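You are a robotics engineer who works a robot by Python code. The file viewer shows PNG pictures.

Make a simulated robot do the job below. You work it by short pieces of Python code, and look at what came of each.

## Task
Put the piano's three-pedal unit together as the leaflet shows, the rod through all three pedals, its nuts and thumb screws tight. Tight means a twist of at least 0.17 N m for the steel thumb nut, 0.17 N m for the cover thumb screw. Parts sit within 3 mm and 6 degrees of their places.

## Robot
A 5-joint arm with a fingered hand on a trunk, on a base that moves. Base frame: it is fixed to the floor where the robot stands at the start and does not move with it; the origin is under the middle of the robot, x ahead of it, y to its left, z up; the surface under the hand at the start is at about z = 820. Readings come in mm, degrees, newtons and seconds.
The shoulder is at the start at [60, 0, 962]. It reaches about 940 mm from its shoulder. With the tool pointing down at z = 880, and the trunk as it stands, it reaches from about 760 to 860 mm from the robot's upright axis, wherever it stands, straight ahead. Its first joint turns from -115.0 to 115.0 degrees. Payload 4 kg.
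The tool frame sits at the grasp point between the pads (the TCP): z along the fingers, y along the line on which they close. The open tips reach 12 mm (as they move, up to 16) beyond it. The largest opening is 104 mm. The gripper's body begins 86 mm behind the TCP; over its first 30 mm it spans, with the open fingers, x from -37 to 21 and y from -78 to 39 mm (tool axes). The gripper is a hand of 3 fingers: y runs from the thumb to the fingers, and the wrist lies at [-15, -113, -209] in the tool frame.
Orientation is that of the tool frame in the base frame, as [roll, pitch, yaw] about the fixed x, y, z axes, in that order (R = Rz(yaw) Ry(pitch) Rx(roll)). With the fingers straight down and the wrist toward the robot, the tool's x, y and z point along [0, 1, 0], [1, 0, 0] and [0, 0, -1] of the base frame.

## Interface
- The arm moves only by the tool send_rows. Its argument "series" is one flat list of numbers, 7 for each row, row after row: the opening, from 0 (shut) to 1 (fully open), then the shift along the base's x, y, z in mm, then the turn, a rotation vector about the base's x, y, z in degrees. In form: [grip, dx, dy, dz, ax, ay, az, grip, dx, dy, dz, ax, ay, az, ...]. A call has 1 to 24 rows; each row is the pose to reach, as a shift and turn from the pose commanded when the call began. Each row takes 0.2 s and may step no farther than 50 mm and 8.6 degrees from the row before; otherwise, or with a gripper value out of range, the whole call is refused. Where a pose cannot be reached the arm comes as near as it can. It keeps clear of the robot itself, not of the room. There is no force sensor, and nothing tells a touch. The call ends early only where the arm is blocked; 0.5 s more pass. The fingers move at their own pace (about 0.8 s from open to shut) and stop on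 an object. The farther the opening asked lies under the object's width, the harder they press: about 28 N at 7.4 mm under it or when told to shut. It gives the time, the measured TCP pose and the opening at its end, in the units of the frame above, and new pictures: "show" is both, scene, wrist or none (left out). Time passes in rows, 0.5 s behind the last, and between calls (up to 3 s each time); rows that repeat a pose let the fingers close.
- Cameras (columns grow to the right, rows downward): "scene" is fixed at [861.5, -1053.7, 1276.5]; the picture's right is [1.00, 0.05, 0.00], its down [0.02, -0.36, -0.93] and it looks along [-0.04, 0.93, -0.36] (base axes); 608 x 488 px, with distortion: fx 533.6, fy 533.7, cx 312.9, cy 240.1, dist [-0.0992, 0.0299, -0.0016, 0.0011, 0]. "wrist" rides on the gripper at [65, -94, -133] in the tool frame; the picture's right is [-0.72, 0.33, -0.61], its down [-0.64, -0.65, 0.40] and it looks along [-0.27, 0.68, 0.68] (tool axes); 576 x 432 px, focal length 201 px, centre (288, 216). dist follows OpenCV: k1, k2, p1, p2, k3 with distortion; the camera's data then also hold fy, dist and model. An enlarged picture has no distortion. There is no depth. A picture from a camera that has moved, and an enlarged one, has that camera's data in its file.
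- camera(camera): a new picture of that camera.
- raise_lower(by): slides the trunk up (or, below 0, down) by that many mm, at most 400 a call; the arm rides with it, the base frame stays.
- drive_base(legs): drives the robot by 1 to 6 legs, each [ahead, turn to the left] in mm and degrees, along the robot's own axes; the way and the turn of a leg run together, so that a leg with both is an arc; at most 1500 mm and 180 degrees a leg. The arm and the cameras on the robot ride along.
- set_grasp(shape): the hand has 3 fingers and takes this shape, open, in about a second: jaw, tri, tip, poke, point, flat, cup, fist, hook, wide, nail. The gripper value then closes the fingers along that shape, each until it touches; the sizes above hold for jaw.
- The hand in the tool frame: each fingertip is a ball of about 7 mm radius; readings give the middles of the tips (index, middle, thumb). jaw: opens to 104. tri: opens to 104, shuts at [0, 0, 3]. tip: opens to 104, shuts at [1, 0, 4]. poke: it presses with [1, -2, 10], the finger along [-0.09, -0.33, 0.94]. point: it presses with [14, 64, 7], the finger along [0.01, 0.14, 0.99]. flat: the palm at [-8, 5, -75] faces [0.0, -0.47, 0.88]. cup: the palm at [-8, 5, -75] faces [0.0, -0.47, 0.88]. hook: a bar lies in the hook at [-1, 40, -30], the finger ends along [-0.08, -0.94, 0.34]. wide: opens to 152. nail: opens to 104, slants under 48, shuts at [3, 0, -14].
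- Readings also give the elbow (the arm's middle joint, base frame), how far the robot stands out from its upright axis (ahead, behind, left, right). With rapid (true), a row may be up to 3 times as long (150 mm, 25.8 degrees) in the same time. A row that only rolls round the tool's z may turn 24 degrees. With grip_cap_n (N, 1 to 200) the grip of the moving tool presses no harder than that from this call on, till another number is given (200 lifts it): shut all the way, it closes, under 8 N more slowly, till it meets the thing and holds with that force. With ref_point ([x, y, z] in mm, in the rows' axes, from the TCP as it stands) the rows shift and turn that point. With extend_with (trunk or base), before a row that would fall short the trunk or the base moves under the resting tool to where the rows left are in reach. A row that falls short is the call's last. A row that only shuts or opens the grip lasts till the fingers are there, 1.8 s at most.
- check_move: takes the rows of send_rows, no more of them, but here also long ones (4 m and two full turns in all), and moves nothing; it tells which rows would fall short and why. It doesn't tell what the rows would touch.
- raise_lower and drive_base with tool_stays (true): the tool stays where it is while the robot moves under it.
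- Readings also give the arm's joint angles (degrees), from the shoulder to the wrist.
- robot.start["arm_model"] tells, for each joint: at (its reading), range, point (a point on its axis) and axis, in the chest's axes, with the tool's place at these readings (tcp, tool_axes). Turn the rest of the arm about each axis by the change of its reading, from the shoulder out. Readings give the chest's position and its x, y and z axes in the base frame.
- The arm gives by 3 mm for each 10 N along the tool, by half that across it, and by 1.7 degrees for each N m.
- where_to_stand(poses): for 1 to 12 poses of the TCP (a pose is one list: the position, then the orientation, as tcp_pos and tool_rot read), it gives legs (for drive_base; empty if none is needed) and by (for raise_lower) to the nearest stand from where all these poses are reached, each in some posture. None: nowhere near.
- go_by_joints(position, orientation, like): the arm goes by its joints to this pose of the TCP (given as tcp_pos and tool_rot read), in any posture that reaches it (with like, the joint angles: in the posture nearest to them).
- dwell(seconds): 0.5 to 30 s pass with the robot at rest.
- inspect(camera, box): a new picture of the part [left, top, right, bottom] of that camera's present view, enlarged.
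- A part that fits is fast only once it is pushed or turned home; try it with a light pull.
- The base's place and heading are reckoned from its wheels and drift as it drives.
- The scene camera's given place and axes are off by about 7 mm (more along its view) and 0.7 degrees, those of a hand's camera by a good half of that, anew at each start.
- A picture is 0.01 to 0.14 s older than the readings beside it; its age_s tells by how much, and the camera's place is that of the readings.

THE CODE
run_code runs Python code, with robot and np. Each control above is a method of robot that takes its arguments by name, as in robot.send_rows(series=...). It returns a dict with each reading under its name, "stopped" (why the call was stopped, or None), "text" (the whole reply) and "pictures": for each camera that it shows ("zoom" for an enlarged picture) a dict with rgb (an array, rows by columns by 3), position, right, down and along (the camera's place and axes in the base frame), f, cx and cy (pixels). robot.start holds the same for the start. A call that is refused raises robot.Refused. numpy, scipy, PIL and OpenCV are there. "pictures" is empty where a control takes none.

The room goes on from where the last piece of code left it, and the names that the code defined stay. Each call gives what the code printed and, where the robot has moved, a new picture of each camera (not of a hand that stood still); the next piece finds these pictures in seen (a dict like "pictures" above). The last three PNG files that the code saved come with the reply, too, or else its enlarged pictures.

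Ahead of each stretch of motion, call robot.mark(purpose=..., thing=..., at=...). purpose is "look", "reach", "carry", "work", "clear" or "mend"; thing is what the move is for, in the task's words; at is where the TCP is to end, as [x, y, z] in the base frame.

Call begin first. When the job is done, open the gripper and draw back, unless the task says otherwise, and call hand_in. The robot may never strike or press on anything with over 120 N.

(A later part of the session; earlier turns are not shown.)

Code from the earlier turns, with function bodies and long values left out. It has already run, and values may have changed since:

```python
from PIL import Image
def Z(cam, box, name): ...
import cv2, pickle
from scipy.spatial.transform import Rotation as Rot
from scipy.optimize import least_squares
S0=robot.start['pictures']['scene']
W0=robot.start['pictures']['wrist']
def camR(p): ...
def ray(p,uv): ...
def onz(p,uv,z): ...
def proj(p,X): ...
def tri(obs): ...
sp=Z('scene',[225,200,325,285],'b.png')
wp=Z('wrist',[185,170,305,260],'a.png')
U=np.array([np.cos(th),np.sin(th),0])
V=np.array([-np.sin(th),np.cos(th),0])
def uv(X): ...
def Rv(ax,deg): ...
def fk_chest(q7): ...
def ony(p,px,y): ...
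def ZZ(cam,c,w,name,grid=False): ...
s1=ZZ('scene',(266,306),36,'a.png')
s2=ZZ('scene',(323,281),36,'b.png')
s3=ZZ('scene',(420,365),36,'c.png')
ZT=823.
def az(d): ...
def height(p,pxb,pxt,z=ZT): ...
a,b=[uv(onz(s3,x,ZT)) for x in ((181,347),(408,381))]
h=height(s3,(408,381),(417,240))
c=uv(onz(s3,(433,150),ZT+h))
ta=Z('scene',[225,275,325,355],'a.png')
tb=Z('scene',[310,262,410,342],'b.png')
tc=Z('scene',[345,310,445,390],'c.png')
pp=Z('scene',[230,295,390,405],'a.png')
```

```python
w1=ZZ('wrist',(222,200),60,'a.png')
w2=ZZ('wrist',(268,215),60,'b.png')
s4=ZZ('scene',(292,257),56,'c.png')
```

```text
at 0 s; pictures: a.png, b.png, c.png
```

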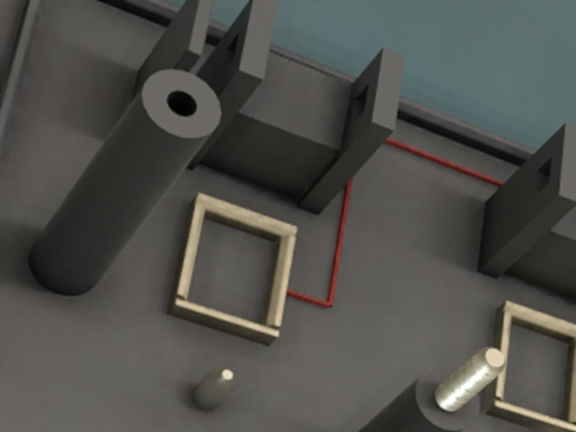

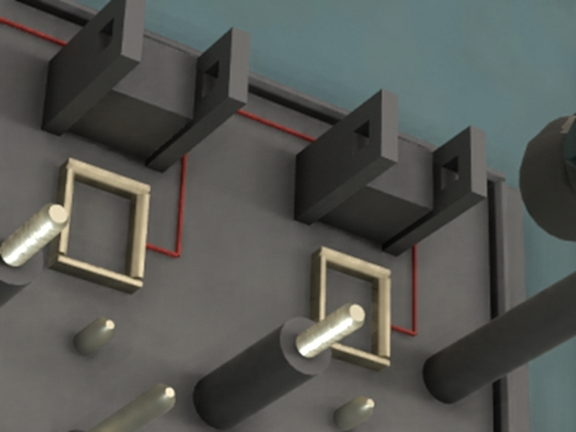

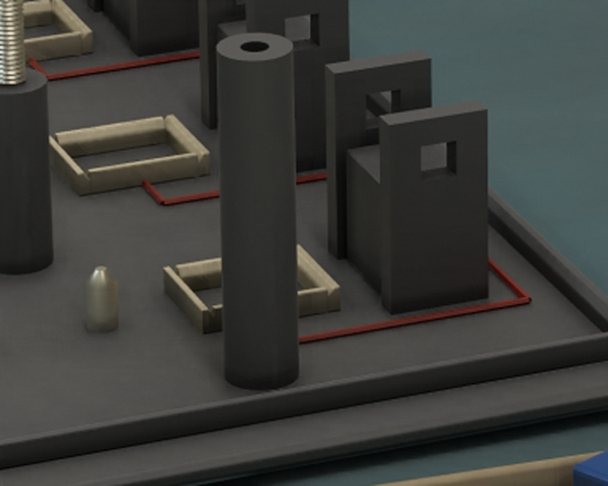

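```python
F={ # name: list of (pic,px)
'postL':[(sp,(195,48)),(w1,(181,103))],
'postR':[(s4,(255,46)),(wp,(561,251))],
'studL':[(sp,(187,127)),(w1,(493,358)),(w2,(58,214))],
'studR':[(sp,(246,189)),(w2,(356,313))],
'pinL':[(sp,(104,144)),(wp,(166,257))],
'pinM':[(sp,(158,205)),(w2,(169,393))],
'pinR':[(sp,(218,273)),(wp,(478,346))],
'spinR':[(s4,(101,268)),(w2,(370,403))],
'lugR_topfront':[(s4,(388,121)),(w2,(486,197))],
'lugR_topback':[(s4,(486,107)),(w2,(484,131))],
'lugR_botfront':[(s4,(392,312)),(w2,(397,256))],
'lugR2_topfront':[(s4,(333,71)),(w2,(397,166))],
'lugR2_topback':[(s4,(431,57)),(w2,(398,95))],
'holeR':[(s4,(438,159))],
'wireR':[(s4,(529,299))],
'wireM':[(s4,(163,202)),(w2,(179,255))],
'frM_fr':[(s4,(86,193)),(w2,(137,293))],
'frR_fr':[(s4,(208,333)),(w2,(385,370))],
}
def adj(p,x):
    q=dict(p); R=Rot.from_rotvec(np.radians(x[3:6])).as_matrix()@camR(p)
    q['position']=np.array(p['position'])+x[:3]; q['right'],q['down'],q['along']=R.T; return q
def iss(p): return p['position'][1]<-1000 and abs(p['position'][0]-861.5)<.1
names=[n for n in F if len(F[n])>1]
X0=np.array([tri(F[n])[0] for n in names])
def res(x):
    r=[x[:3]/7,x[3:6]/.7,x[6:9]/4,x[9:12]/.4]
    X=x[12:].reshape(-1,3)
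    for n,Xi in zip(names,X):
        for p,px in F[n]:
            q=adj(p,x[:6] if iss(p) else x[6:12]); d=(Xi-q['position'])@q['along']
            r.append((proj(q,Xi)[0]-px)*d/p['f']/0.4)
    D=dict(zip(names,X))
    r.append(np.array([D['postL'][2]-D['postR'][2],D['pinL'][2]-D['pinR'][2],D['pinL'][2]-D['pinM'][2],D['studL'][2]-D['studR'][2],D['wireM'][2]-D['frM_fr'][2],D['lugR_topfront'][2]-D['lugR_topback'][2]])/.3)
    r.append((D['lugR_topfront']-D['lugR_botfront'])[:2]/.4)
    return np.concatenate(r)
sol=least_squares(res,np.r_[np.zeros(12),X0.ravel()]); print(sol.x[:12],sol.cost)
D=dict(zip(names,sol.x[12:].reshape(-1,3)))
b_=D['postL']-D['postR']+D['pinL']-D['pinR']; b_[2]=0;b_/=np.linalg.norm(b_); a_=np.array([b_[1],-b_[0],0]); O=D['pinM'].copy(); O[2]=D['lugR_botfront'][2]
print('O',O,uv(O),'az',az(a_))
def pl(X): return np.array([(X-O)@a_,(X-O)@b_,X[2]-O[2]])
for n in D: print(n,pl(D[n]))
cs=lambda p: adj(p,sol.x[:6]); cw=lambda p: adj(p,sol.x[6:12])
for n,p,px,h in [('frL',w1,(198,194),4.5),('frL',w1,(297,228),4.5),('frL',w1,(279,337),4.5),('frL',w1,(175,303),4.5),('frLin',w1,(203,217),0),('frLin',w1,(279,240),0),('spinL',w1,(228,375),14),('postLbase',w1,(63,262),0),('lugLfront',w1,(318,214),0),('lugLfront',w1,(300,208),0),('lugLL',w1,(193,170),0)]:
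    print(n,pl(onz(cw(p),px,O[2]+h)))
def onb(p,px,b):
    o,d=ray(p,px); s=(b-(o-O)@b_)/(d@b_); return o+d*s
bR=pl(D['lugR_topfront'])[1]
for px in [(420,145),(456,141),(456,173),(420,177)]: print('hole',pl(onb(cs(s4),px,bR)))
print('block top',pl(onb(cs(s4),(380,180),bR+4)))
print('stud shoulder',pl(onb(cs(sp),(247,240),-35.5)),'cone top',pl(onb(cs(sp),(220,367),-71)),'pin base',pl(onb(cs(sp),(221,379),-71)))
```

```text
[-1.08 -0.05  0.63 -0.56  0.09 -0.1   0.35  0.02 -0.21 -0.01 -0.09  0.1 ] 3.7277921007818873
O [679.33 -10.85 830.22] [ 628.99 -256.88  830.22] az 25.565901218101004
postL [ 48.11 104.26  64.73]
postR [  47.94 -103.82   64.7 ]
studL [23.13 36.1  56.81]
studR [ 23.02 -36.01  56.8 ]
pinL [-0.   71.98 41.3 ]
pinM [ 0.    0.   41.28]
pinR [  0.17 -71.9   41.27]
spinR [ 27.78 -72.06  11.48]
lugR_topfront [ 79.63 -88.3   38.76]
lugR_topback [ 99.47 -88.15  38.7 ]
lugR_botfront [ 79.7  -88.43   0.  ]
lugR2_topfront [ 79.09 -60.39  38.62]
lugR2_topback [ 99.63 -60.4   38.61]
wireM [ 57.78 -22.23   0.49]
frM_fr [ 44.74 -12.02   0.44]
frR_fr [ 44.4  -84.49   0.38]
frL [71.33 82.83  4.5 ]
frL [71.48 61.12  4.5 ]
frL [43.99 60.95  4.5 ]
frL [44.25 82.94  4.5 ]
frLin [69.2  79.72  0.  ]
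frLin [69.97 63.1   0.  ]
spinL [26.5  72.64 14.  ]
postLbase [ 48.14 104.55   0.  ]
lugLfront [79.88 55.64  0.  ]
lugLfront [79.77 59.79  0.  ]
lugLL [79.75 83.69  0.  ]
hole [ 85.92 -88.3   33.07]
hole [ 93.21 -88.3   32.69]
hole [ 93.17 -88.3   26.18]
hole [ 85.86 -88.3   26.58]
block top [ 79.35 -84.3   25.51]
stud shoulder [ 22.8 -35.5  36.8] cone top [ -0.13 -71.     4.97] pin base [  0.05 -71.     0.27]
at 0 s; pictures: none, as the robot has not moved
```

```python
h1=ZZ('scene',(170,105),130,'a.png')
lf=ZZ('scene',(528,360),110,None)
Image.fromarray(lf['rgb']).save('b.png')
l5=ZZ('scene',(443,228),50,'c.png')
```

```text
at 0 s; pictures: a.png, b.png, c.png
```

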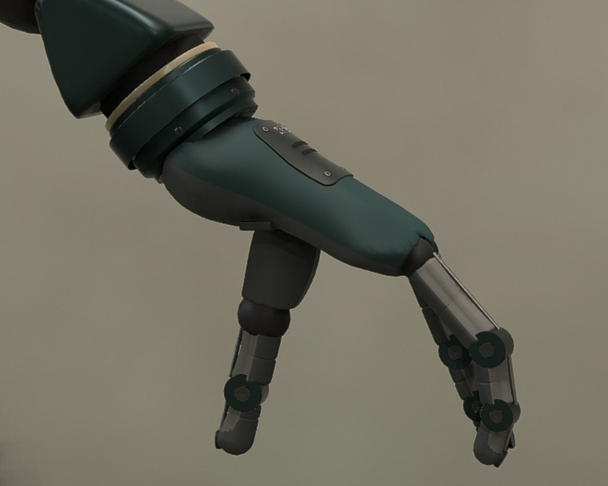

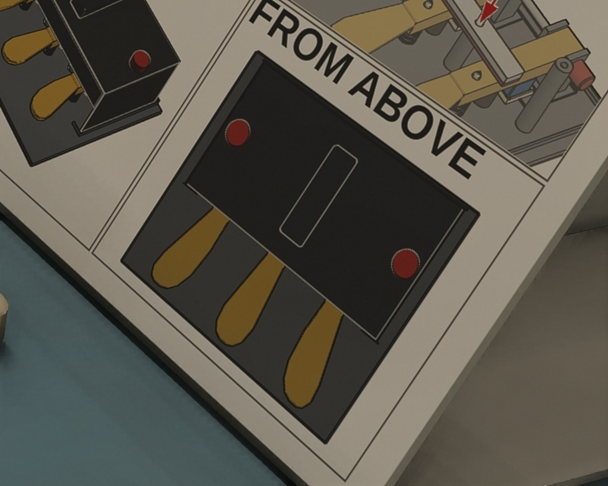

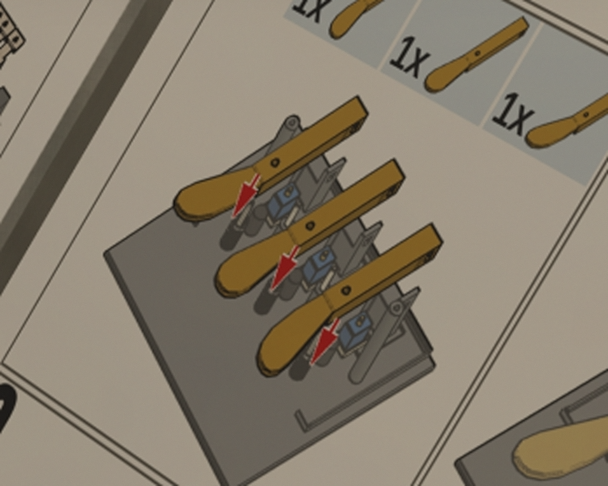

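```python
src=np.float32([(259,51),(480,213),(326,444),(121,260)]); dst=np.float32([(40,40),(520,40),(520,490),(40,490)])
im=cv2.warpPerspective(lf['rgb'],cv2.getPerspectiveTransform(src,dst),(560,530),flags=cv2.INTER_CUBIC)
Image.fromarray(np.clip(im*1.6,0,255).astype(np.uint8)).save('a.png')
# top view of the tray
def topview(p,u0,u1,v0,v1,z,s=2):
    uu,vv=np.meshgrid(np.arange(u1,u0,-1/s),np.arange(v1,v0,-1/s),indexing='ij')
    X=uu[...,None]*U+vv[...,None]*V+np.array([0,0,z]); px=proj(p,X.reshape(-1,3)).reshape(uu.shape+(2,)).astype(np.float32)
    return cv2.remap(p['rgb'],px[...,0],px[...,1],cv2.INTER_CUBIC)
Image.fromarray(topview(cs(pp),520,760,-780,-420,837,1.7)).save('b.png')
```

```text
at 0 s; pictures: a.png, b.png
```

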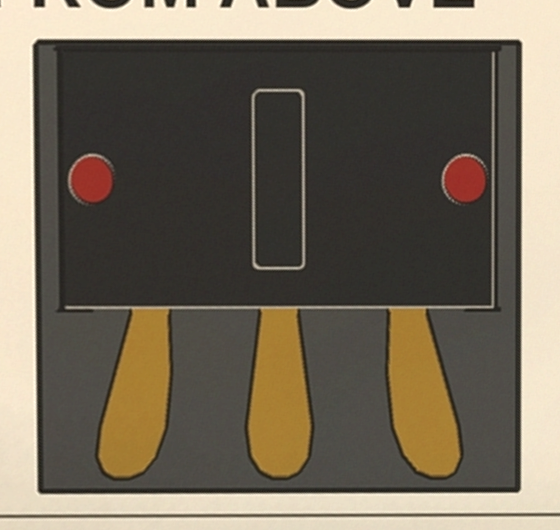

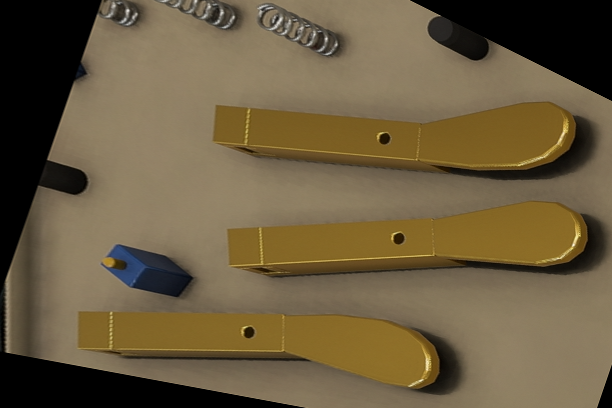

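```python
open('lib.py','w').write('''
import numpy as np
from scipy.spatial.transform import Rotation as Rot
from scipy.optimize import least_squares
G0=37.0
AT=np.array([0,np.sin(np.radians(G0)),np.cos(np.radians(G0))]); WT=np.array([-15.15,-113.5,-209.2])
RB0=np.array([[0,1,0],[1,0,0],[0,0,-1.]])
def Rz(d): return Rot.from_euler('z',d,degrees=True).as_matrix()
def Ry(d): return Rot.from_euler('y',d,degrees=True).as_matrix()
def Rx(d): return Rot.from_euler('x',d,degrees=True).as_matrix()
def Rpy(r): return Rot.from_euler('xyz',r,degrees=True).as_matrix()
def wrap(a): return (a+180)%360-180
def Rloc(g,r): return Ry(-(g-G0))@RB0@Rot.from_rotvec(AT*np.radians(r)).as_matrix()
def pose5(p,g,r,J):
    """tool rotation for TCP p, roll-axis lean g, roll r, first joint's axis at J (xy)"""
    L=Rloc(g,r); w=L@WT; d=np.array(p[:2])-np.array(J[:2]); n=np.linalg.norm(d)
    phi=np.degrees(np.arctan2(d[1],d[0])-np.arcsin(-w[1]/n))
    return Rz(phi)@L,phi
def joints(p,g,r,J,zc):
    R,phi=pose5(p,g,r,J); W=np.array(p)+R@WT
    rr=(W[:2]-J[:2])@np.array([np.cos(np.radians(phi)),np.sin(np.radians(phi))]); zz=W[2]-zc
    L1,L2=341.4,356.5; d=np.hypot(rr,zz)
    c=(d*d-L1*L1-L2*L2)/(2*L1*L2)
    if abs(c)>1: return phi,None,None,None,d
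    e=np.degrees(np.arccos(c)); a=np.degrees(np.arctan2(rr,zz))-np.degrees(np.arctan2(L2*np.sin(np.radians(e)),L1+L2*np.cos(np.radians(e))))
    q2=a-3.68-2.61; q4=e-92.08+104.38
    return phi,q2,q4,(180-g)-q2-q4,d
def gr_of(R,phi):
    a=Rz(-phi)@R@AT; g=np.degrees(np.arctan2(a[0],-a[2]))
    M=(Ry(-(g-G0))@RB0).T@Rz(-phi)@R
    return g,np.degrees(Rot.from_matrix(M).as_rotvec()@AT),np.degrees(np.arcsin(a[1]))
''')
exec(open('lib.py').read())
ST=dict(robot.start)
def upd(r):
    for k in ('clock','tcp_pos','tool_rot','width','shape','fingertips','joint angles','chest position','chest axes','robot x, y, heading','elbow','trunk travel left (down, up)','stands out'):
        if k in r: ST[k]=r[k]
    return r
def J1(): return np.array(ST['chest position'])+60*np.array(ST['chest axes'][0])
def cur(): return np.array(ST['tcp_pos'],float),Rpy(ST['tool_rot'])
def cur5():
    p,R=cur(); W=p+R@WT; phi=az(W-J1()); return (p,)+gr_of(R,phi)+(phi,)
print(cur5(), joints(*cur5()[:3],J1(),960.7))
def mkrows(seq,p0=None,R0=None):
    if p0 is None: p0,R0=cur()
    out=[]
    for gp,p,R in seq: out+=[float(gp)]+list(map(float,np.array(p)-p0))+list(map(float,np.degrees(Rot.from_matrix(R@R0.T).as_rotvec())))
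    return out
for p in ([300,8,1057],[350,8,1057],[400,8,1057],[350,8,1200],[550,8,880],[700,8,850],[850,8,850]):
    R,_=pose5(p,37,0,J1()); r=robot.check_move(series=mkrows([(1,p,R)])); print(p,np.array(joints(p,37,0,J1(),960.7),float),r['text'])
```

```text
(array([ 550.5,    8.1, 1057.1]), np.float64(36.90084227330845), np.float64(-0.675986872100526), np.float64(0.13240832242415787), np.float64(-0.9200752551857984)) (np.float64(-0.8565304322245418), np.float64(-2.4884511067634003), np.float64(104.09175675905784), np.float64(41.49585207439709), np.float64(485.8346049346209))
[300, 8, 1057] [ -1.87 -47.9  135.81  55.09 330.55] would fall short: row 1 (row 1: joint 2 at its end (1 is at the shoulder); short by 162.0 mm and 1.0 degrees; the last pose is in reach with the trunk moved by -350.0 mm; with extend_with the robot looks for a place from which the rows are in reach)
fingertips at the last pose, as now bent (base frame): [[358.0, 12.0, 1055.0], [358.0, -5.0, 1054.0], [241.0, 9.0, 1055.0]]
[350, 8, 1057] [ -1.55 -38.08 131.63  49.45 352.72] would fall short: row 1 (row 1: joint 2 at its end (1 is at the shoulder); short by 112.0 mm and 1.0 degrees; the last pose is in reach with the trunk moved by -350.0 mm; with extend_with the robot looks for a place from which the rows are in reach)
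fingertips at the last pose, as now bent (base frame): [[408.0, 12.0, 1055.0], [408.0, -5.0, 1054.0], [291.0, 9.0, 1055.0]]
[400, 8, 1057] [ -1.32 -28.67 126.32  45.35 380.21] would fall short: row 1 (row 1: joint 2 at its end (1 is at the shoulder); short by 62.0 mm and 0.0 degrees; the last pose is in reach with the trunk moved by -300.0 mm; with extend_with the robot looks for a place from which the rows are in reach)
fingertips at the last pose, as now bent (base frame): [[458.0, 12.0, 1055.0], [458.0, -5.0, 1054.0], [341.0, 9.0, 1055.0]]
[350, 8, 1200] [ -1.55 -32.47 104.99  70.49 481.91] would fall short: row 1 (row 1: joint 2 at its end (1 is at the shoulder); short by 135.0 mm and 1.0 degrees; the last pose is in reach with the trunk moved by -200.0 mm; with extend_with the robot looks for a place from which the rows are in reach)
fingertips at the last pose, as now bent (base frame): [[408.0, 12.0, 1198.0], [408.0, -5.0, 1197.0], [291.0, 9.0, 1198.0]]
[550, 8, 880] [ -0.92   7.8  122.85  12.35 397.75] every row is in reach
fingertips at the last pose, as now bent (base frame): [[608.0, 13.0, 878.0], [609.0, -4.0, 877.0], [491.0, 8.0, 878.0]]
[700, 8, 850] [ -0.7   32.19  92.07  18.74 535.6 ] every row is in reach
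fingertips at the last pose, as now bent (base frame): [[758.0, 13.0, 848.0], [759.0, -4.0, 847.0], [641.0, 8.0, 848.0]]
[850, 8, 850] [ -0.57  63.56  35.52  43.92 683.62] every row is in reach
fingertips at the last pose, as now bent (base frame): [[908.0, 13.0, 848.0], [909.0, -4.0, 847.0], [791.0, 8.0, 848.0]]
at 0 s; pictures: scene, wrist
```

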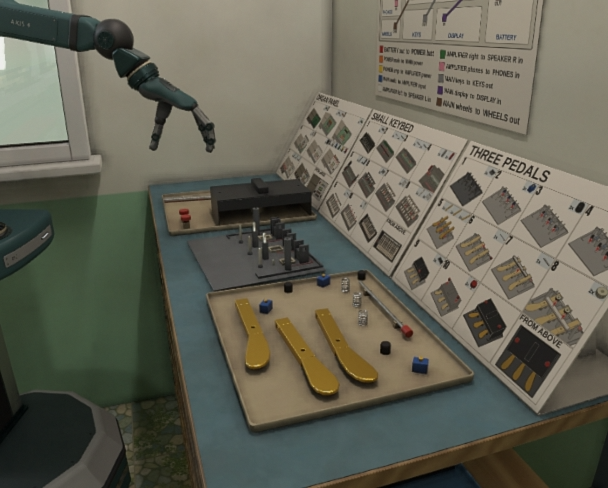

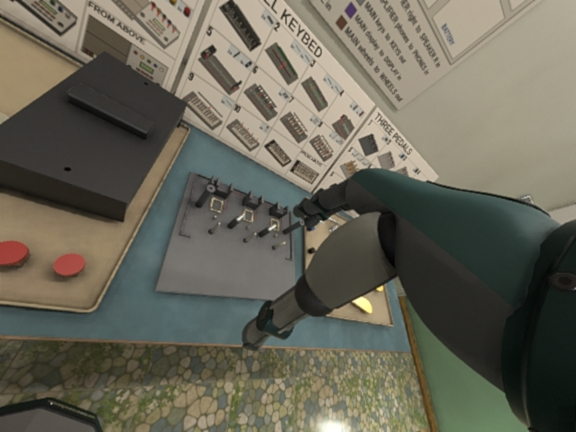

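```python
from scipy.interpolate import PchipInterpolator
CMD={}
def sync():
    p,g,r,e,phi=cur5(); CMD.update(p=p.copy(),R=cur()[1],g=g,r=r)
sync(); CMD['grip']=1.0
LOG=[]
def plan(wps,vmax=42,wmax=7.5,cyl=False,ease=True,J=None):
    """wps: list of (p,g,r,grip). smooth path through them -> list of (grip,p,R,g,r)"""
    if J is None: J=J1()
    K=[np.r_[CMD['p'],CMD['g'],CMD['r'],CMD['grip']]]+[np.r_[np.array(p,float),g,r,gp] for p,g,r,gp in wps]
    K=np.array(K)
    if cyl:
        d=K[:,:2]-J[:2]; K[:,0]=np.hypot(d[:,0],d[:,1]); K[:,1]=np.unwrap(np.arctan2(d[:,1],d[:,0]))
    def toP(k): return np.array([J[0]+k[0]*np.cos(k[1]),J[1]+k[0]*np.sin(k[1]),k[2]]) if cyl else k[:3].copy()
    seg=[max(np.linalg.norm(toP(K[i+1])-toP(K[i]))/vmax,abs(K[i+1,3]-K[i,3])/wmax,abs(K[i+1,4]-K[i,4])/wmax,0.3) for i in range(len(K)-1)]
    s=np.r_[0,np.cumsum(seg)]; f=PchipInterpolator(s,K)
    ss=np.linspace(0,s[-1],200); Q=f(ss); Ps=[toP(k) for k in Q]; Rs=[pose5(p,k[3],k[4],J)[0] for p,k in zip(Ps,Q)]
    c=np.r_[0,np.cumsum([max(np.linalg.norm(Ps[i+1]-Ps[i])/vmax,np.degrees(Rot.from_matrix(Rs[i+1]@Rs[i].T).magnitude())/wmax,1e-6) for i in range(199)])]
    T=c[-1]
    if ease and T>1.2:
        n=int(np.ceil(T+1.0)); w=np.ones(n); w[0]=.5; w[-1]=.4
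        if n>4: w[-2]=.8
        while T/w.sum()>1.0: w=np.insert(w,1,1.)
    else: w=np.ones(max(1,int(np.ceil(T))))
    out=[]
    for ci in np.cumsum(w)/w.sum()*T:
        k=f(np.interp(ci,c,ss)); p=toP(k); out.append((float(np.clip(k[5],0,1)),p,pose5(p,k[3],k[4],J)[0],k[3],k[4]))
    return out
def run(rows,show=None,**kw):
    r=None
    for i in range(0,len(rows),24):
        ch=rows[i:i+24]; a=dict(series=mkrows([x[:3] for x in ch],CMD['p'],CMD['R']),**kw)
        if show and i+24>=len(rows): a['show']=show
        r=upd(robot.send_rows(**a)); l=ch[-1]
        CMD.update(grip=l[0],p=l[1].copy(),R=l[2],g=l[3],r=l[4])
        if r['stopped'] or 'short' in r['text']:
            print('STOPPED',r['text']); sync(); return r
    p,R=cur(); print('t',ST['clock'],'tcp',p,'err',p-CMD['p'],'rot err',np.degrees(Rot.from_matrix(R@CMD['R'].T).as_rotvec()),'w',ST['width'],'q',ST['joint angles'],'chest',ST['chest position'])
    return r
def chk(rows):
    return [robot.check_move(series=mkrows([x[:3] for x in rows[i:i+24]],CMD['p'],CMD['R']))['text'].split('\n')[0] for i in range(0,len(rows),24)]
def T2B(u,v,z): return u*U+v*V+np.array([0,0,z])
J=J1(); a=np.radians(64); pL=np.array([J[0]+405*np.cos(a),J[1]+405*np.sin(a),1000]); print(uv(pL),joints(pL,37,0,J,960.7))
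o,d=ray(S0,(100,162)); print('sill',uv(o+d*(420-o@V)/(d@V)))
rows=plan([(pL,37,0,1)],cyl=True); print(len(rows),chk(rows))
robot.mark(purpose='look',thing='the room under the bench and the thumb nuts',at=pL.tolist())
r=run(rows); print(r['text'])
```

```text
[ 353.7   253.55 1000.  ] (np.float64(61.856213262816304), np.float64(-15.40812974605825), np.float64(125.80618748794015), np.float64(32.6019422581181), np.float64(382.8306714331947))
sill [308.98 420.   922.13]
14 ['every row is in reach']
t 3.9 tcp [236.2 363.5 999.4] err [-1.24 -1.21 -0.6 ] rot err [ 0.04 -0.14  0.14] w 103.3 q [-61.9, -15.5, 0.0, 126.2, 0.0, 32.3, 0.0] chest [-0.1, 0.7, 960.7]
clock: 3.9
tcp_pos: [236.2, 363.5, 999.4]
tool_rot: [179.9, 0.1, 152.0]
width: 103.3
shape: jaw
fingertips: [[6.3, 57.5, 3.1], [-12.1, 58.9, 4.1], [-0.2, -59.0, 1.5]]
joint angles: [-61.9, -15.5, 0.0, 126.2, 0.0, 32.3, 0.0]
elbow: [35.0, -48.3, 1298.7]
joints allow a turn about the tool's z of: [0.0, 0.0]
trunk travel left (down, up): [-475.0, 515.0]
robot x, y, heading: [3.3, -2.2, -0.0]
stands out: [290.0, 286.0, 430.0, 326.0]
chest position: [-0.1, 0.7, 960.7]
chest axes: [[1.0, 0.0, 0.0], [0.0, 1.0, -0.0001], [0.0, 0.0001, 1.0]]
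at 4 s; pictures: scene, wrist
```

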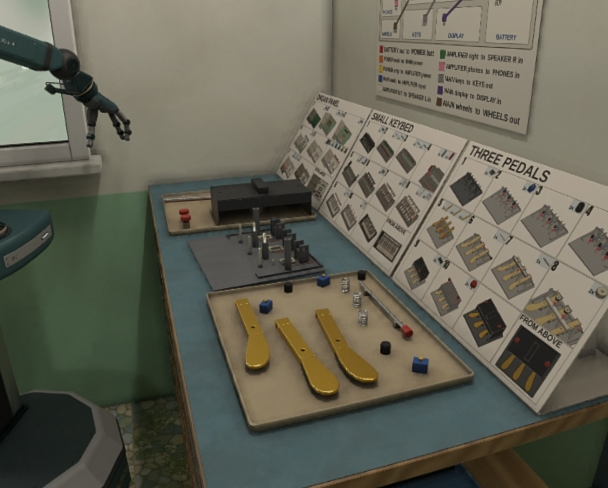

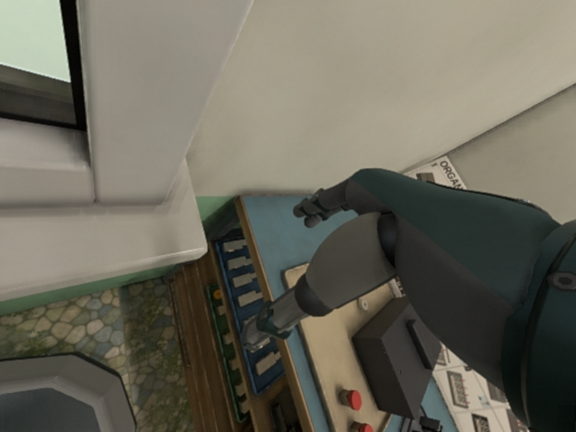

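```python
W1=seen['wrist']; print({k:v for k,v in W1.items() if k!='rgb'})
l1=Z('wrist',[130,180,350,432],'a.png')
l2=Z('wrist',[290,250,450,400],'b.png')
l3=Z('wrist',[160,190,280,300],'c.png')
```

```text
{'position': array([ 135.1,  310.7, 1132.9]), 'right': array([ 0.79, -0.05,  0.61]), 'down': array([ 0.26, -0.88, -0.4 ]), 'along': array([ 0.56,  0.48, -0.68]), 'f': 200.6, 'cx': 288.0, 'cy': 216.0, 'age_s': 0.106}
a.png (432, 576, 3) {'position': array([ 135.1,  310.7, 1132.9]), 'right': array([ 0.79, -0.05,  0.61]), 'down': array([ 0.26, -0.88, -0.4 ]), 'along': array([ 0.56,  0.48, -0.68]), 'f': 343.8, 'cx': 370.3, 'cy': 61.7, 'age_s': 0.106}
b.png (432, 576, 3) {'position': array([ 135.1,  310.7, 1132.9]), 'right': array([ 0.79, -0.05,  0.61]), 'down': array([ 0.26, -0.88, -0.4 ]), 'along': array([ 0.56,  0.48, -0.68]), 'f': 577.6, 'cx': 51.8, 'cy': -97.9, 'age_s': 0.106}
c.png (432, 576, 3) {'position': array([ 135.1,  310.7, 1132.9]), 'right': array([ 0.79, -0.05,  0.61]), 'down': array([ 0.26, -0.88, -0.4 ]), 'along': array([ 0.56,  0.48, -0.68]), 'f': 787.6, 'cx': 555.1, 'cy': 102.1, 'age_s': 0.106}
at 4 s; pictures: a.png, b.png, c.png
```

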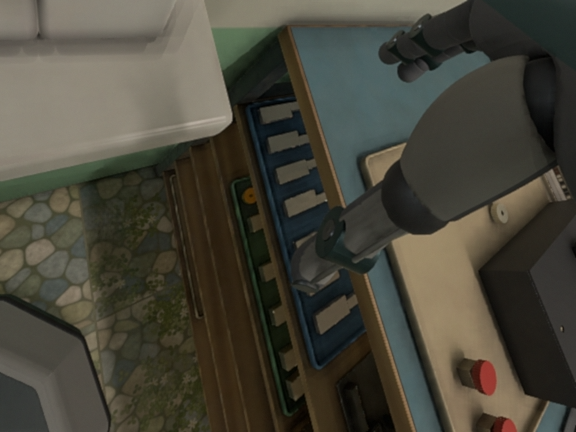

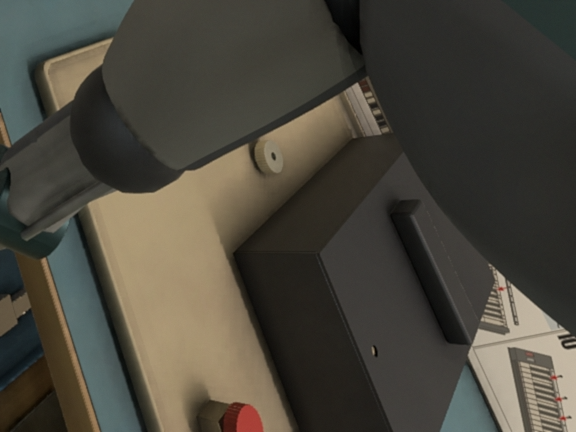

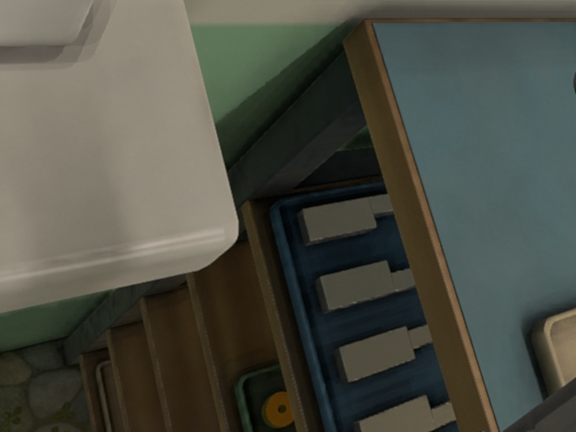

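```python
def onplane(p,px,n,c):
    o,d=ray(p,px); return o+d*(c-o@n)/(d@n)
print('leg foot',uv(onz(l3,(66,365),0)))
print('table corner',uv(onz(l3,(367,20),820)),'edge',uv(onz(l3,(497,430),820)))
print('wall floor',uv(onz(l1,(0,200),0)),uv(onz(l1,(160,165),0)))
for px in [(243,201),(188,276),(141,298),(108,330),(80,353)]: print('shelf corner',uv(onplane(l3,px,V,425)))
print('lowest shelf edge',[uv(onz(l1,px,60)) for px in [(165,172),(207,430)]])
print('sill corner',[uv(onz(l1,(232,115),z)) for z in (900,920)])
print('nut',uv(onz(l2,(273,156),832)))
for px in [(0,357),(76,352),(118,374),(130,396),(136,431)]:
    print('base',[ (onz(W1,px,z)).round() for z in (250,330)])
l4=Z('wrist',[0,330,160,432],'a.png')
l5=ZZ('wrist',(364,305),50,'b.png')
l6=ZZ('wrist',(352,405),70,'c.png')
```

```text
leg foot [452.44 377.04   0.  ]
table corner [451.71 406.82 820.  ] edge [452.99 200.53 820.  ]
wall floor [158.7  416.55   0.  ] [464.83 405.58   0.  ]
shelf corner [525.32 425.   440.15]
shelf corner [564.38 425.   138.  ]
shelf corner [530.36 425.    62.11]
shelf corner [ 534.08  425.   -132.76]
shelf corner [ 529.18  425.   -296.67]
lowest shelf edge [array([461.05, 375.54,  60.  ]), array([ 447.33, -200.94,   60.  ])]
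sill corner [array([332.01, 295.62, 900.  ]), array([324.  , 290.88, 920.  ])]
nut [692.76 101.06 832.  ]
base [array([-51., 279., 250.]), array([-34., 282., 330.])]
base [array([ 82., 275., 250.]), array([ 87., 279., 330.])]
base [array([192., 211., 250.]), array([186., 220., 330.])]
base [array([235., 154., 250.]), array([226., 169., 330.])]
base [array([270.,  73., 250.]), array([258.,  94., 330.])]
a.png (432, 576, 3) {'position': array([ 135.1,  310.7, 1132.9]), 'right': array([ 0.79, -0.05,  0.61]), 'down': array([ 0.26, -0.88, -0.4 ]), 'along': array([ 0.56,  0.48, -0.68]), 'f': 722.0, 'cx': 1036.8, 'cy': -345.6, 'age_s': 0.106}
at 4 s; pictures: a.png, b.png, c.png
```

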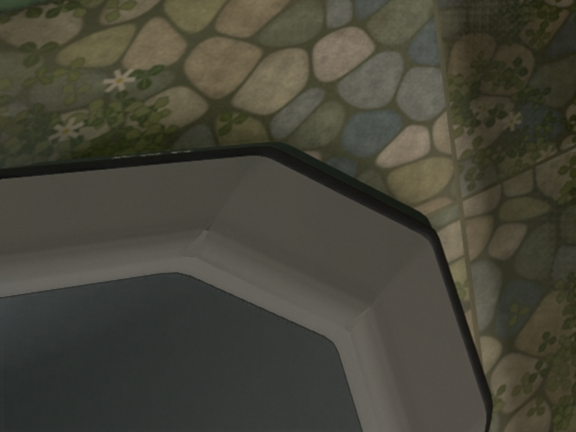

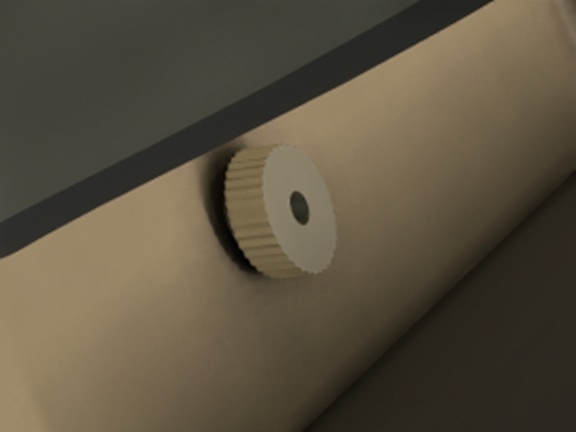

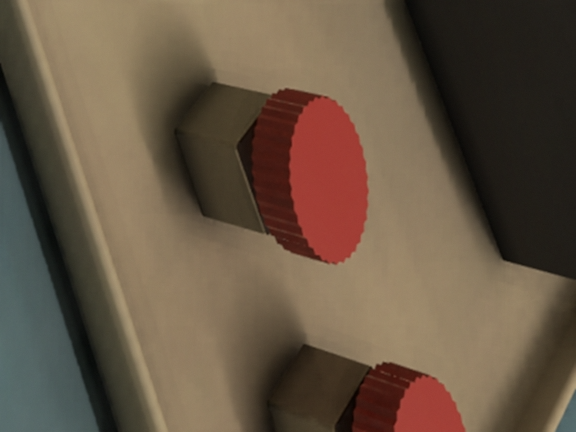

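```python
S0c=cs(S0)
for n,px,z in [('tfar',(149,186),820),('tn',(204,487),820),('te',(375,487),820),('te',(608,416),820),('ltA',(162,197),826),('ltB',(170,236),820),('ltC',(316,218),820),('leaf',(540,414),820)]: print(n,uv(onz(S0c,px,z)))
X,e=tri([(S0c,(101,158)),(l1,(228,112))]); print('sill',uv(X),e)
robot.mark(purpose='reach',thing='switch',at=T2B(560,-230,1000).tolist())
r=upd(robot.set_grasp(shape='tip')); print(r['text'])
```

```text
tfar [447.58 411.92 820.  ]
tn [ 443.04 -852.52  820.  ]
te [ 619.11 -911.54  820.  ]
te [ 951.02 -911.84  820.  ]
ltA [478.22 253.05 826.  ]
ltB [474.91 -63.6  820.  ]
ltC [848.01 -55.23 820.  ]
leaf [ 870.37 -876.03  820.  ]
sill [317.21 288.02 945.63] [4.9, 4.9]
clock: 4.8
tcp_pos: [236.3, 363.5, 999.4]
tool_rot: [179.9, 0.1, 152.0]
width: 103.1
shape: tip
fingertips: [[1.3, 57.5, 2.5], [-9.7, -4.1, -41.7], [-0.2, -59.0, 1.5]]
joint angles: [-61.9, -15.5, 0.0, 126.2, 0.0, 32.3, 0.0]
elbow: [35.0, -48.3, 1298.7]
trunk travel left (down, up): [-475.0, 515.0]
robot x, y, heading: [3.3, -2.2, -0.0]
stands out: [286.0, 286.0, 426.0, 326.0]
chest position: [-0.1, 0.7, 960.7]
chest axes: [[1.0, 0.0, 0.0], [0.0, 1.0, -0.0001], [0.0, 0.0001, 1.0]]
at 5 s; pictures: scene, wrist
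```

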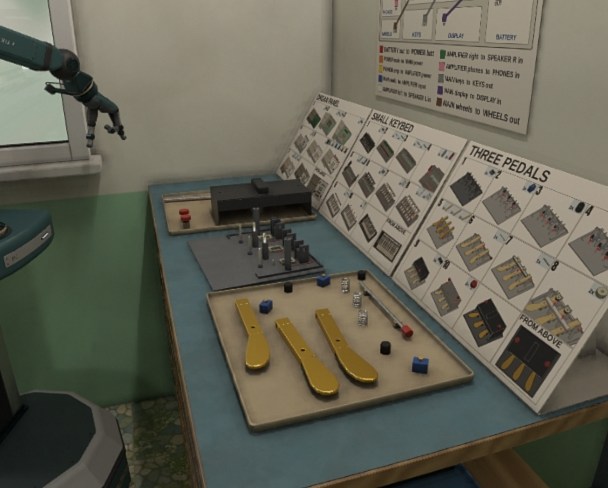

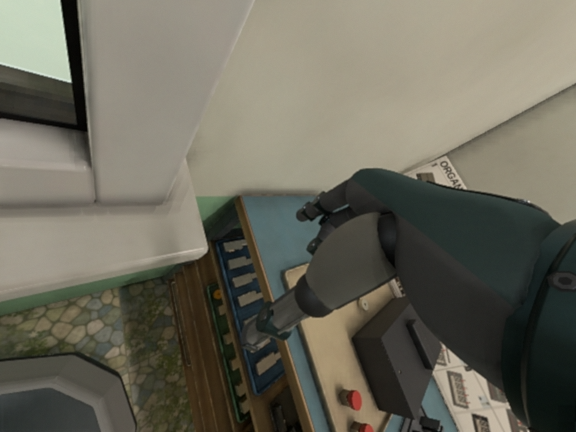

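```python
pH=T2B(570,-230,975)
rows=plan([(pH,37,0,26/104)],cyl=True); print(len(rows),chk(rows))
r=run(rows); print(ST['fingertips'])
h2=ZZ('scene',proj(S0c,pH+[0,0,55])[0],100,'a.png')
```

```text
15 ['every row is in reach']
t 8.9 tcp [613.9  -8.6 975.6] err [-0.71 -1.36  0.6 ] rot err [0.   0.   0.18] w 25.6 q [2.4, 10.5, 0.0, 102.3, 0.0, 30.2, -0.2] chest [-0.0, 0.7, 960.7]
[[0.1, 21.1, 3.9], [-8.2, -3.4, -46.6], [-0.2, -21.0, 2.7]]
at 9 s; pictures: scene, wrist, a.png
```

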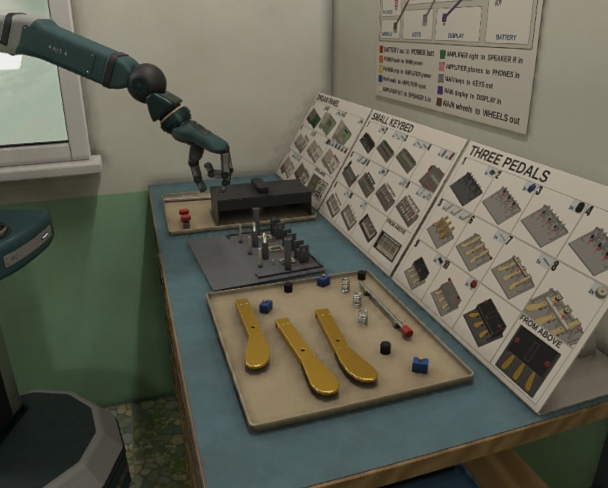

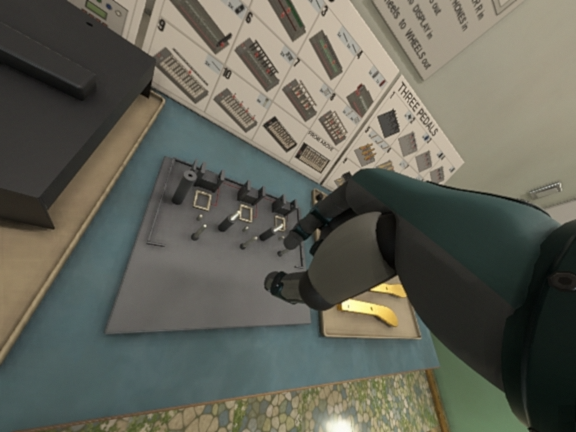

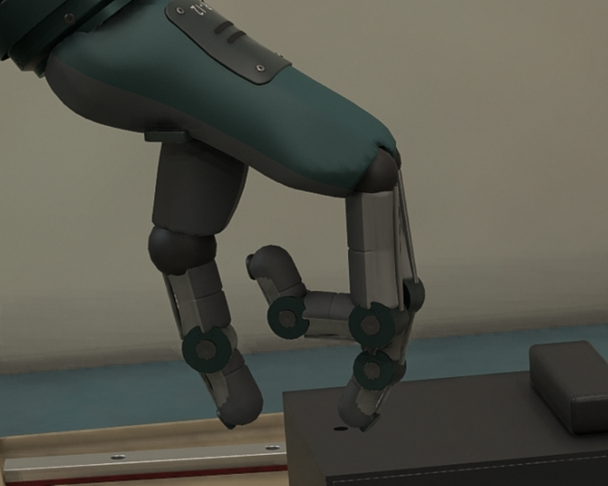

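```python
W2=seen['wrist']; S2=seen['scene']; ST2=dict(ST)
c1=ZZ('wrist',(208,200),96,'a.png')
c2=ZZ('wrist',(264,222),96,'b.png')
c3=ZZ('wrist',(288,262),96,'c.png')
print({k:v for k,v in W2.items() if k!='rgb'})
p,R=cur(); print(R.T@(W2['position']-p),(R.T@camR(W2)).T.round(4).tolist())
p0,R0=np.array(robot.start['tcp_pos']),Rpy(robot.start['tool_rot']); print(R0.T@(W0['position']-p0),(R0.T@camR(W0)).T.round(4).tolist())
```

```text
{'position': array([ 521.5,   60.1, 1108.8]), 'right': array([ 0.3 , -0.73,  0.61]), 'down': array([-0.68, -0.62, -0.4 ]), 'along': array([ 0.67, -0.3 , -0.68]), 'f': 200.6, 'cx': 288.0, 'cy': 216.0, 'age_s': 0.115}
[  65.1   -94.97 -133.2 ] [[-0.7184, 0.3262, -0.6144], [-0.6408, -0.6542, 0.4019], [-0.2708, 0.6824, 0.679]]
[  65.01  -96.08 -132.27] [[-0.7174, 0.325, -0.6161], [-0.6417, -0.6527, 0.4028], [-0.2712, 0.6843, 0.6768]]
at 9 s; pictures: a.png, b.png, c.png
```

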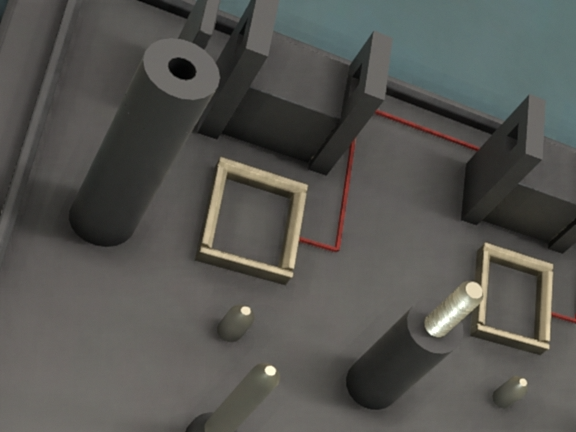

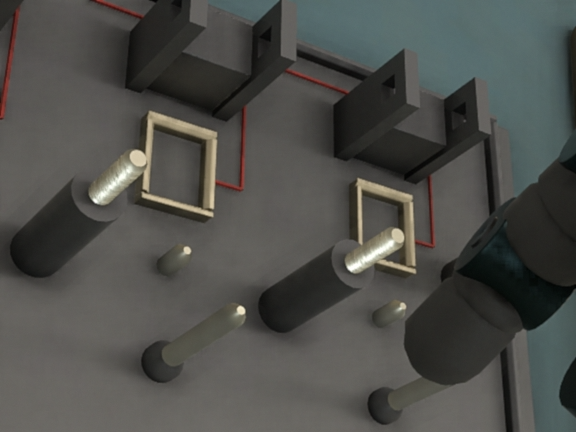

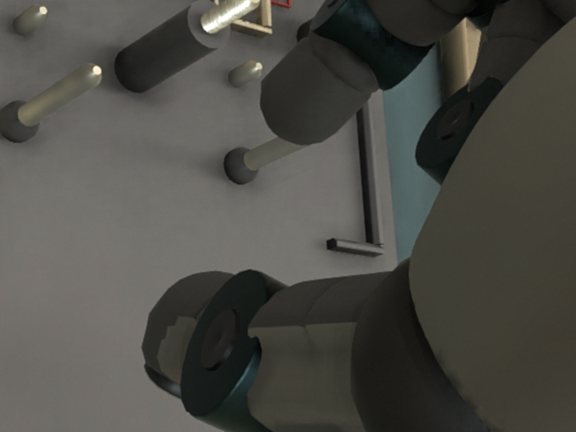

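```python
open('vis.py','w').write('''
import numpy as np, cv2
from scipy.ndimage import map_coordinates, gaussian_filter
from scipy.optimize import least_squares
from scipy.spatial.transform import Rotation as Rot
def Box(lo,hi,edges=True,solid=True): return dict(k='box',lo=np.minimum(lo,hi).astype(float),hi=np.maximum(lo,hi).astype(float),edges=edges,solid=solid)
def Cyl(p0,p1,r,rims=(1,1),sil=True,solid=True): return dict(k='cyl',p0=np.array(p0,float),p1=np.array(p1,float),r=r,rims=rims,sil=sil,solid=solid)
def Circ(c,r,n=(0,0,1)): return dict(k='circ',c=np.array(c,float),r=r,n=np.array(n,float),solid=False)
def Line(a,b): return dict(k='line',a=np.array(a,float),b=np.array(b,float),solid=False)
def Cap(a,b,r): return dict(k='cap',a=np.array(a,float),b=np.array(b,float),r=r,solid=True)
def _basis(n):
    n=n/np.linalg.norm(n); e=np.cross(n,[1,0,0]) if abs(n[0])<.9 else np.cross(n,[0,1,0]); e/=np.linalg.norm(e); return e,np.cross(n,e),n
def _seg(a,b,ds):
    L=np.linalg.norm(b-a); n=max(1,int(L/ds)); s=(np.arange(n)+.5)/n
    return a+s[:,None]*(b-a),np.tile((b-a)/L,(n,1))
def _circ(c,r,n,ds):
    e,f,_=_basis(n); m=max(10,int(2*np.pi*r/ds)); t=np.arange(m)*2*np.pi/m
    return c+r*(np.cos(t)[:,None]*e+np.sin(t)[:,None]*f),-np.sin(t)[:,None]*e+np.cos(t)[:,None]*f
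def samples(prims,o,ds=1.5,counts=None):
    P=[];T=[]
    def add(x): P.append(x[0]);T.append(x[1])
    for q in prims:
        if q['k']=='box' and q['edges']:
            c=[q['lo'],q['hi']]
            for ax in range(3):
                i,j=[k for k in range(3) if k!=ax]
                for s in (0,1):
                    for t in (0,1):
                        a=q['lo'].copy(); a[i]=c[s][i]; a[j]=c[t][j]; b=a.copy(); b[ax]=q['hi'][ax]; add(_seg(a,b,ds))
        elif q['k']=='cyl':
            n=q['p1']-q['p0']; n=n/np.linalg.norm(n)
            if q['rims'][0]: add(_circ(q['p0'],q['r'],n,ds))
            if q['rims'][1]: add(_circ(q['p1'],q['r'],n,ds))
            if q['sil']:
                d=o-q['p0']; d=d-n*(d@n); D=np.linalg.norm(d)
                if D>q['r']:
                    d/=D; e=np.cross(n,d); c=q['r']/D; s=np.sqrt(1-c*c)
                    for sg in (1,-1):
                        w=q['r']*(c*d+sg*s*e); add(_seg(q['p0']+w,q['p1']+w,ds))
        elif q['k']=='circ': add(_circ(q['c'],q['r'],q['n'],min(ds,1.0)))
        elif q['k']=='line': add(_seg(q['a'],q['b'],ds))
    return np.vstack(P),np.vstack(T)
def blocked(prims,o,P,eps=0.25):
    d=P-o; L=np.linalg.norm(d,axis=1); d=d/L[:,None]; out=np.zeros(len(P),bool)
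    for q in prims:
        if not q['solid']: continue
        if q['k']=='box':
            with np.errstate(divide='ignore',invalid='ignore'):
                t1=(q['lo']+eps-o)/d; t2=(q['hi']-eps-o)/d
            tn=np.minimum(t1,t2).max(1); tf=np.maximum(t1,t2).min(1); out|=(tn<tf)&(tn<L)&(tf>0)
        elif q['k']=='cyl':
            n=q['p1']-q['p0']; H=np.linalg.norm(n); n=n/H; m=o-q['p0']; mz=m@n; dz=d@n; mp=m-mz*n; dp=d-dz[:,None]*n
            A=(dp*dp).sum(1)+1e-12; B=dp@mp; C=mp@mp-(q['r']-eps)**2; disc=B*B-A*C; ok=disc>0; s=np.sqrt(np.maximum(disc,0))
            with np.errstate(divide='ignore',invalid='ignore'):
                u1=(eps-mz)/dz; u2=(H-eps-mz)/dz
            tn=np.maximum((-B-s)/A,np.minimum(u1,u2)); tf=np.minimum((-B+s)/A,np.maximum(u1,u2)); out|=ok&(tn<tf)&(tn<L)&(tf>0)
        elif q['k']=='cap':
            n=max(2,int(np.linalg.norm(q['b']-q['a'])/4))
            for s in np.linspace(0,1,n):
                c=q['a']+s*(q['b']-q['a'])-o; t=np.clip(d@c,0,L); out|=np.linalg.norm(t[:,None]*d-c,axis=1)<q['r']
    return out
def pin(c,X):
    x=(X-c['o'])@c['R']; z=np.maximum(x[:,2],1.); return np.c_[x[:,0]/z*c['f']+c['cx'],x[:,1]/z*c['f']+c['cy']]
def visible(obj,pose,c,others,ds=1.5):
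    R,t=pose; ol=R.T@(c['o']-t); P,T=samples(obj,ol,ds); ok=~blocked(obj,ol,P); Pw=P@R.T+t
    for pr,(R2,t2) in others: ok&=~blocked(pr,R2.T@(c['o']-t2),(Pw-t2)@R2)
    px=pin(c,Pw); h,w=c['rgb'].shape[:2]; ok&=(px[:,0]>4)&(px[:,0]<w-5)&(px[:,1]>4)&(px[:,1]<h-5)&((Pw-c['o'])@c['R'][:,2]>20)
    return P,T,ok
def match(c,Pw,Tw,rng,thr=2.0):
    if 'g' not in c['cache']:
        im=np.sqrt(c['rgb'].astype(np.float32)+4)*12; c['cache']['g']=np.stack([gaussian_filter(im[...,i],0.8) for i in range(3)])
    g=c['cache']['g']; px=pin(c,Pw); t=pin(c,Pw+.2*Tw)-px; t/=np.linalg.norm(t,axis=1)[:,None]+1e-9; n=np.c_[-t[:,1],t[:,0]]
    s=np.arange(-rng-1,rng+1.01,.5); prof=0
    for k in (-2,0,2):
        Q=px[:,None]+s[None,:,None]*n[:,None]+k*t[:,None]
        prof=prof+np.stack([map_coordinates(g[i],[Q[...,1],Q[...,0]],order=1,mode='nearest') for i in range(3)],-1)/3
    G=np.linalg.norm(prof[:,2:]-prof[:,:-2],axis=2); s=s[1:-1]
    pk=np.zeros_like(G,bool); pk[:,1:-1]=(G[:,1:-1]>=G[:,2:])&(G[:,1:-1]>=G[:,:-2])
    sc=np.sqrt(G)*pk*np.exp(-.5*(s/(.7*rng))**2); i=np.clip(sc.argmax(1),1,len(s)-2); r=np.arange(len(i))
    a,b,cc=G[r,i-1],G[r,i],G[r,i+1]; off=np.clip(.5*(a-cc)/(a-2*b+cc-1e-9),-1,1)*.5
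    w=np.clip((b-thr)/6,0,1)*pk[r,i]
    return px+(s[i]+off)[:,None]*n,n,np.sqrt(w)
def efit(f,x0,prior=None,rngs=(14,8,5,3,2.5),ds=1.5,extra=None,sig=1.0,verbose=True):
    """f(x)-> list of (cam,obj,pose,others). fits x to the edges."""
    x=np.array(x0,float); x00=x.copy()
    for rng in rngs:
        M=[]
        for c,obj,pose,oth in f(x):
            P,T,ok=visible(obj,pose,c,oth,ds); R,t=pose
            M.append((P[ok],)+match(c,P[ok]@R.T+t,T[ok]@R.T,rng) if ok.any() else None)
        def res(x,parts=False):
            r=[]
            for (c,obj,(R,t),oth),m in zip(f(x),M):
                if m is None: r.append(np.zeros(0)); continue
                e=((pin(c,m[0]@R.T+t)-m[1])*m[2]).sum(1); k=max(1.,rng/3)
                r.append(e[m[3]>.3] if parts else m[3]*np.sign(e)*k*np.sqrt(np.log1p((e/k)**2))/sig/2)
            if parts: return r
            if prior is not None: r.append((x-x00)/prior)
            if extra is not None: r.append(extra(x))
            return np.concatenate(r)
        s=least_squares(res,x,method='lm' if len(res(x))>len(x) else 'trf',x_scale=1.0,diff_step=None,max_nfev=30*(len(x)+1)); x=s.x
    sd=np.sqrt(np.diag(np.linalg.pinv(s.jac.T@s.jac)))
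    if verbose: print('fit',[(len(e),round(float(np.median(abs(e))),2) if len(e) else None) for e in res(x,True)],'sd',sd.round(2) if len(sd)<14 else '')
    return x
def overlay(items,name=None,gain=1.0,ds=1.2):
    ims={}
    cols=[(0,255,0),(255,0,255),(255,255,0),(0,255,255),(255,80,0)]
    for c,obj,pose,oth in items:
        k=id(c['rgb'])
        if k not in ims: ims[k]=[np.clip(255*(c['rgb']/255.)**(0.75)*gain,0,255).astype(np.uint8).copy(),0]
        P,T,ok=visible(obj,pose,c,oth,ds); R,t=pose
        for u,v in pin(c,P[ok]@R.T+t): cv2.circle(ims[k][0],(int(round(u*8)),int(round(v*8))),6,cols[ims[k][1]%5],-1,cv2.LINE_AA,3)
        ims[k][1]+=1
    L=[v[0] for v in ims.values()]
    if name:
        from PIL import Image
        h=max(i.shape[0] for i in L); Image.fromarray(np.hstack([np.pad(i,((0,h-i.shape[0]),(0,0),(0,0))) for i in L])).save(name)
    return L
''')
exec(open('vis.py').read())
def RV(x): return Rot.from_rotvec(np.radians(x)).as_matrix()
def mkcam(p,ds=np.zeros(6),local=False):
    R=camR(p); o=np.array(p['position'],float)
    if local: o=o+R@ds[:3]; R=R@RV(ds[3:6])
    else: o=o+ds[:3]; R=RV(ds[3:6])@R
    return dict(o=o,R=R,f=p['f'],cx=p['cx'],cy=p['cy'],rgb=p['rgb'],cache=p.setdefault('cache',{}))
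def plate_model(d=None):
    D=dict(sp=72,post_a=48,post_b=104,post_h=64.7,post_r=7,stud_a=23,stud_h=36.8,stud_r=7,pin_h=41.3,sm_a=27.8,fr_a=57.8,fr_l=13.7,fr_w=11,fr_h=4.5,lug0=79.6,lug1=99.6,lug_i=12.3,lug_o=16.3,lug_h=38.7,blk=23.6,hole_h=29.6,hole=3.5)
    if d: D.update(d)
    g=type('o',(),D); M=[Box([-125,-135,-9],[112,135,0],edges=False)]
    for b in (-g.sp,0,g.sp):
        M+=[Cyl([0,b,5],[0,b,g.pin_h-5],2.5,rims=(0,0)),Circ([0,b,g.pin_h],1.0),Cyl([0,b,0],[0,b,1],4.9,rims=(1,0),sil=False)]
        M+=[Cyl([g.sm_a,b,0],[g.sm_a,b,6],3,rims=(0,0)),Circ([g.sm_a,b,11.5],1.0)]
        M+=[Box([g.fr_a-g.fr_l,b-g.fr_w,0],[g.fr_a+g.fr_l,b+g.fr_w,g.fr_h],solid=True)]
        for s in (1,-1):
            M+=[Box([g.lug0,b+s*g.lug_i,0],[g.lug1,b+s*g.lug_o,g.lug_h])]
            ca=(g.lug0+g.lug1)/2
            for bb in (b+s*g.lug_i,b+s*g.lug_o):
                C=[[ca+i*g.hole,bb,g.hole_h+j*g.hole] for i,j in ((1,1),(1,-1),(-1,-1),(-1,1))]
                M+=[Line(C[i],C[(i+1)%4]) for i in range(4)]
        M+=[Box([g.lug0,b-g.lug_i,0],[g.lug1,b+g.lug_i,g.blk],edges=False)]
    for s in (1,-1):
        M+=[Cyl([g.post_a,s*g.post_b,0],[g.post_a,s*g.post_b,g.post_h],g.post_r),Circ([g.post_a,s*g.post_b,g.post_h],2.6)]
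        M+=[Cyl([g.stud_a,s*g.sp/2,0],[g.stud_a,s*g.sp/2,g.stud_h],g.stud_r),Cyl([g.stud_a,s*g.sp/2,g.stud_h],[g.stud_a,s*g.sp/2,55],2.6,rims=(0,0)),Circ([g.stud_a,s*g.sp/2,56.8],1.6)]
    return M
PM=plate_model()
def hand_caps(ft=None,pad=2.0):
    ft=np.array(ST['fingertips'] if ft is None else ft); C=[]
    i,m,t=ft
    def finger(tip,mx):
        dy=tip[1]-21; dip=np.array([tip[0]+(mx-tip[0])*.15,31+.85*dy,-10-.05*max(dy,0)]); pip=np.array([tip[0]+(mx-tip[0])*.45,37+.55*dy,-36-.05*max(dy,0)]); mcp=np.array([mx,29,-84.])
        return [Cap(tip,dip,7.7+pad),Cap(dip,pip,9.3+pad),Cap(pip,mcp,9.3+pad)]
    C+=finger(i,12)
    if m[2]<-25: C+=[Cap([-16,29,-84],[-13,28,-27],9.3+pad),Cap([-13,28,-27],[-10,0,-29],9.3+pad),Cap([-10,0,-29],m,7.7+pad)]
    else: C+=finger(m,-16)
    dy=t[1]+21; ip=np.array([t[0]+1,-32+.7*dy,-18.]); mcp=np.array([4,-40+.35*dy,-52.])
    C+=[Cap(t,ip,7.9+pad),Cap(ip,mcp,10+pad),Cap(mcp,[5,-30,-95],15+pad),Cap([5,-55,-120],[5,20,-92],20+pad),Cap([-12,-55,-120],[-12,20,-92],17+pad),Cap([-15,-55,-130],[-15,-113,-209],36+pad)]
    return C
def P4(x): return (Rz(x[3]),np.array(x[:3],float))
xp=np.r_[O,az(a_)]
H2=(hand_caps(ST2['fingertips']),(Rpy(ST2['tool_rot']),np.array(ST2['tcp_pos'])))
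f=lambda x:[(mkcam(c,sol.x[6:12]),PM,P4(x),[H2]) for c in (c1,c2)]
x=efit(f,xp,prior=np.array([5,5,5,2.])); print(x,x-xp)
overlay(f(x),'a.png');
```

```text
fit [(819, 0.81), (940, 0.84)] sd [0.08 0.03 0.12 0.03]
[680.94 -10.73 831.41  25.74] [1.6  0.12 1.19 0.17]
at 9 s; pictures: a.png
```

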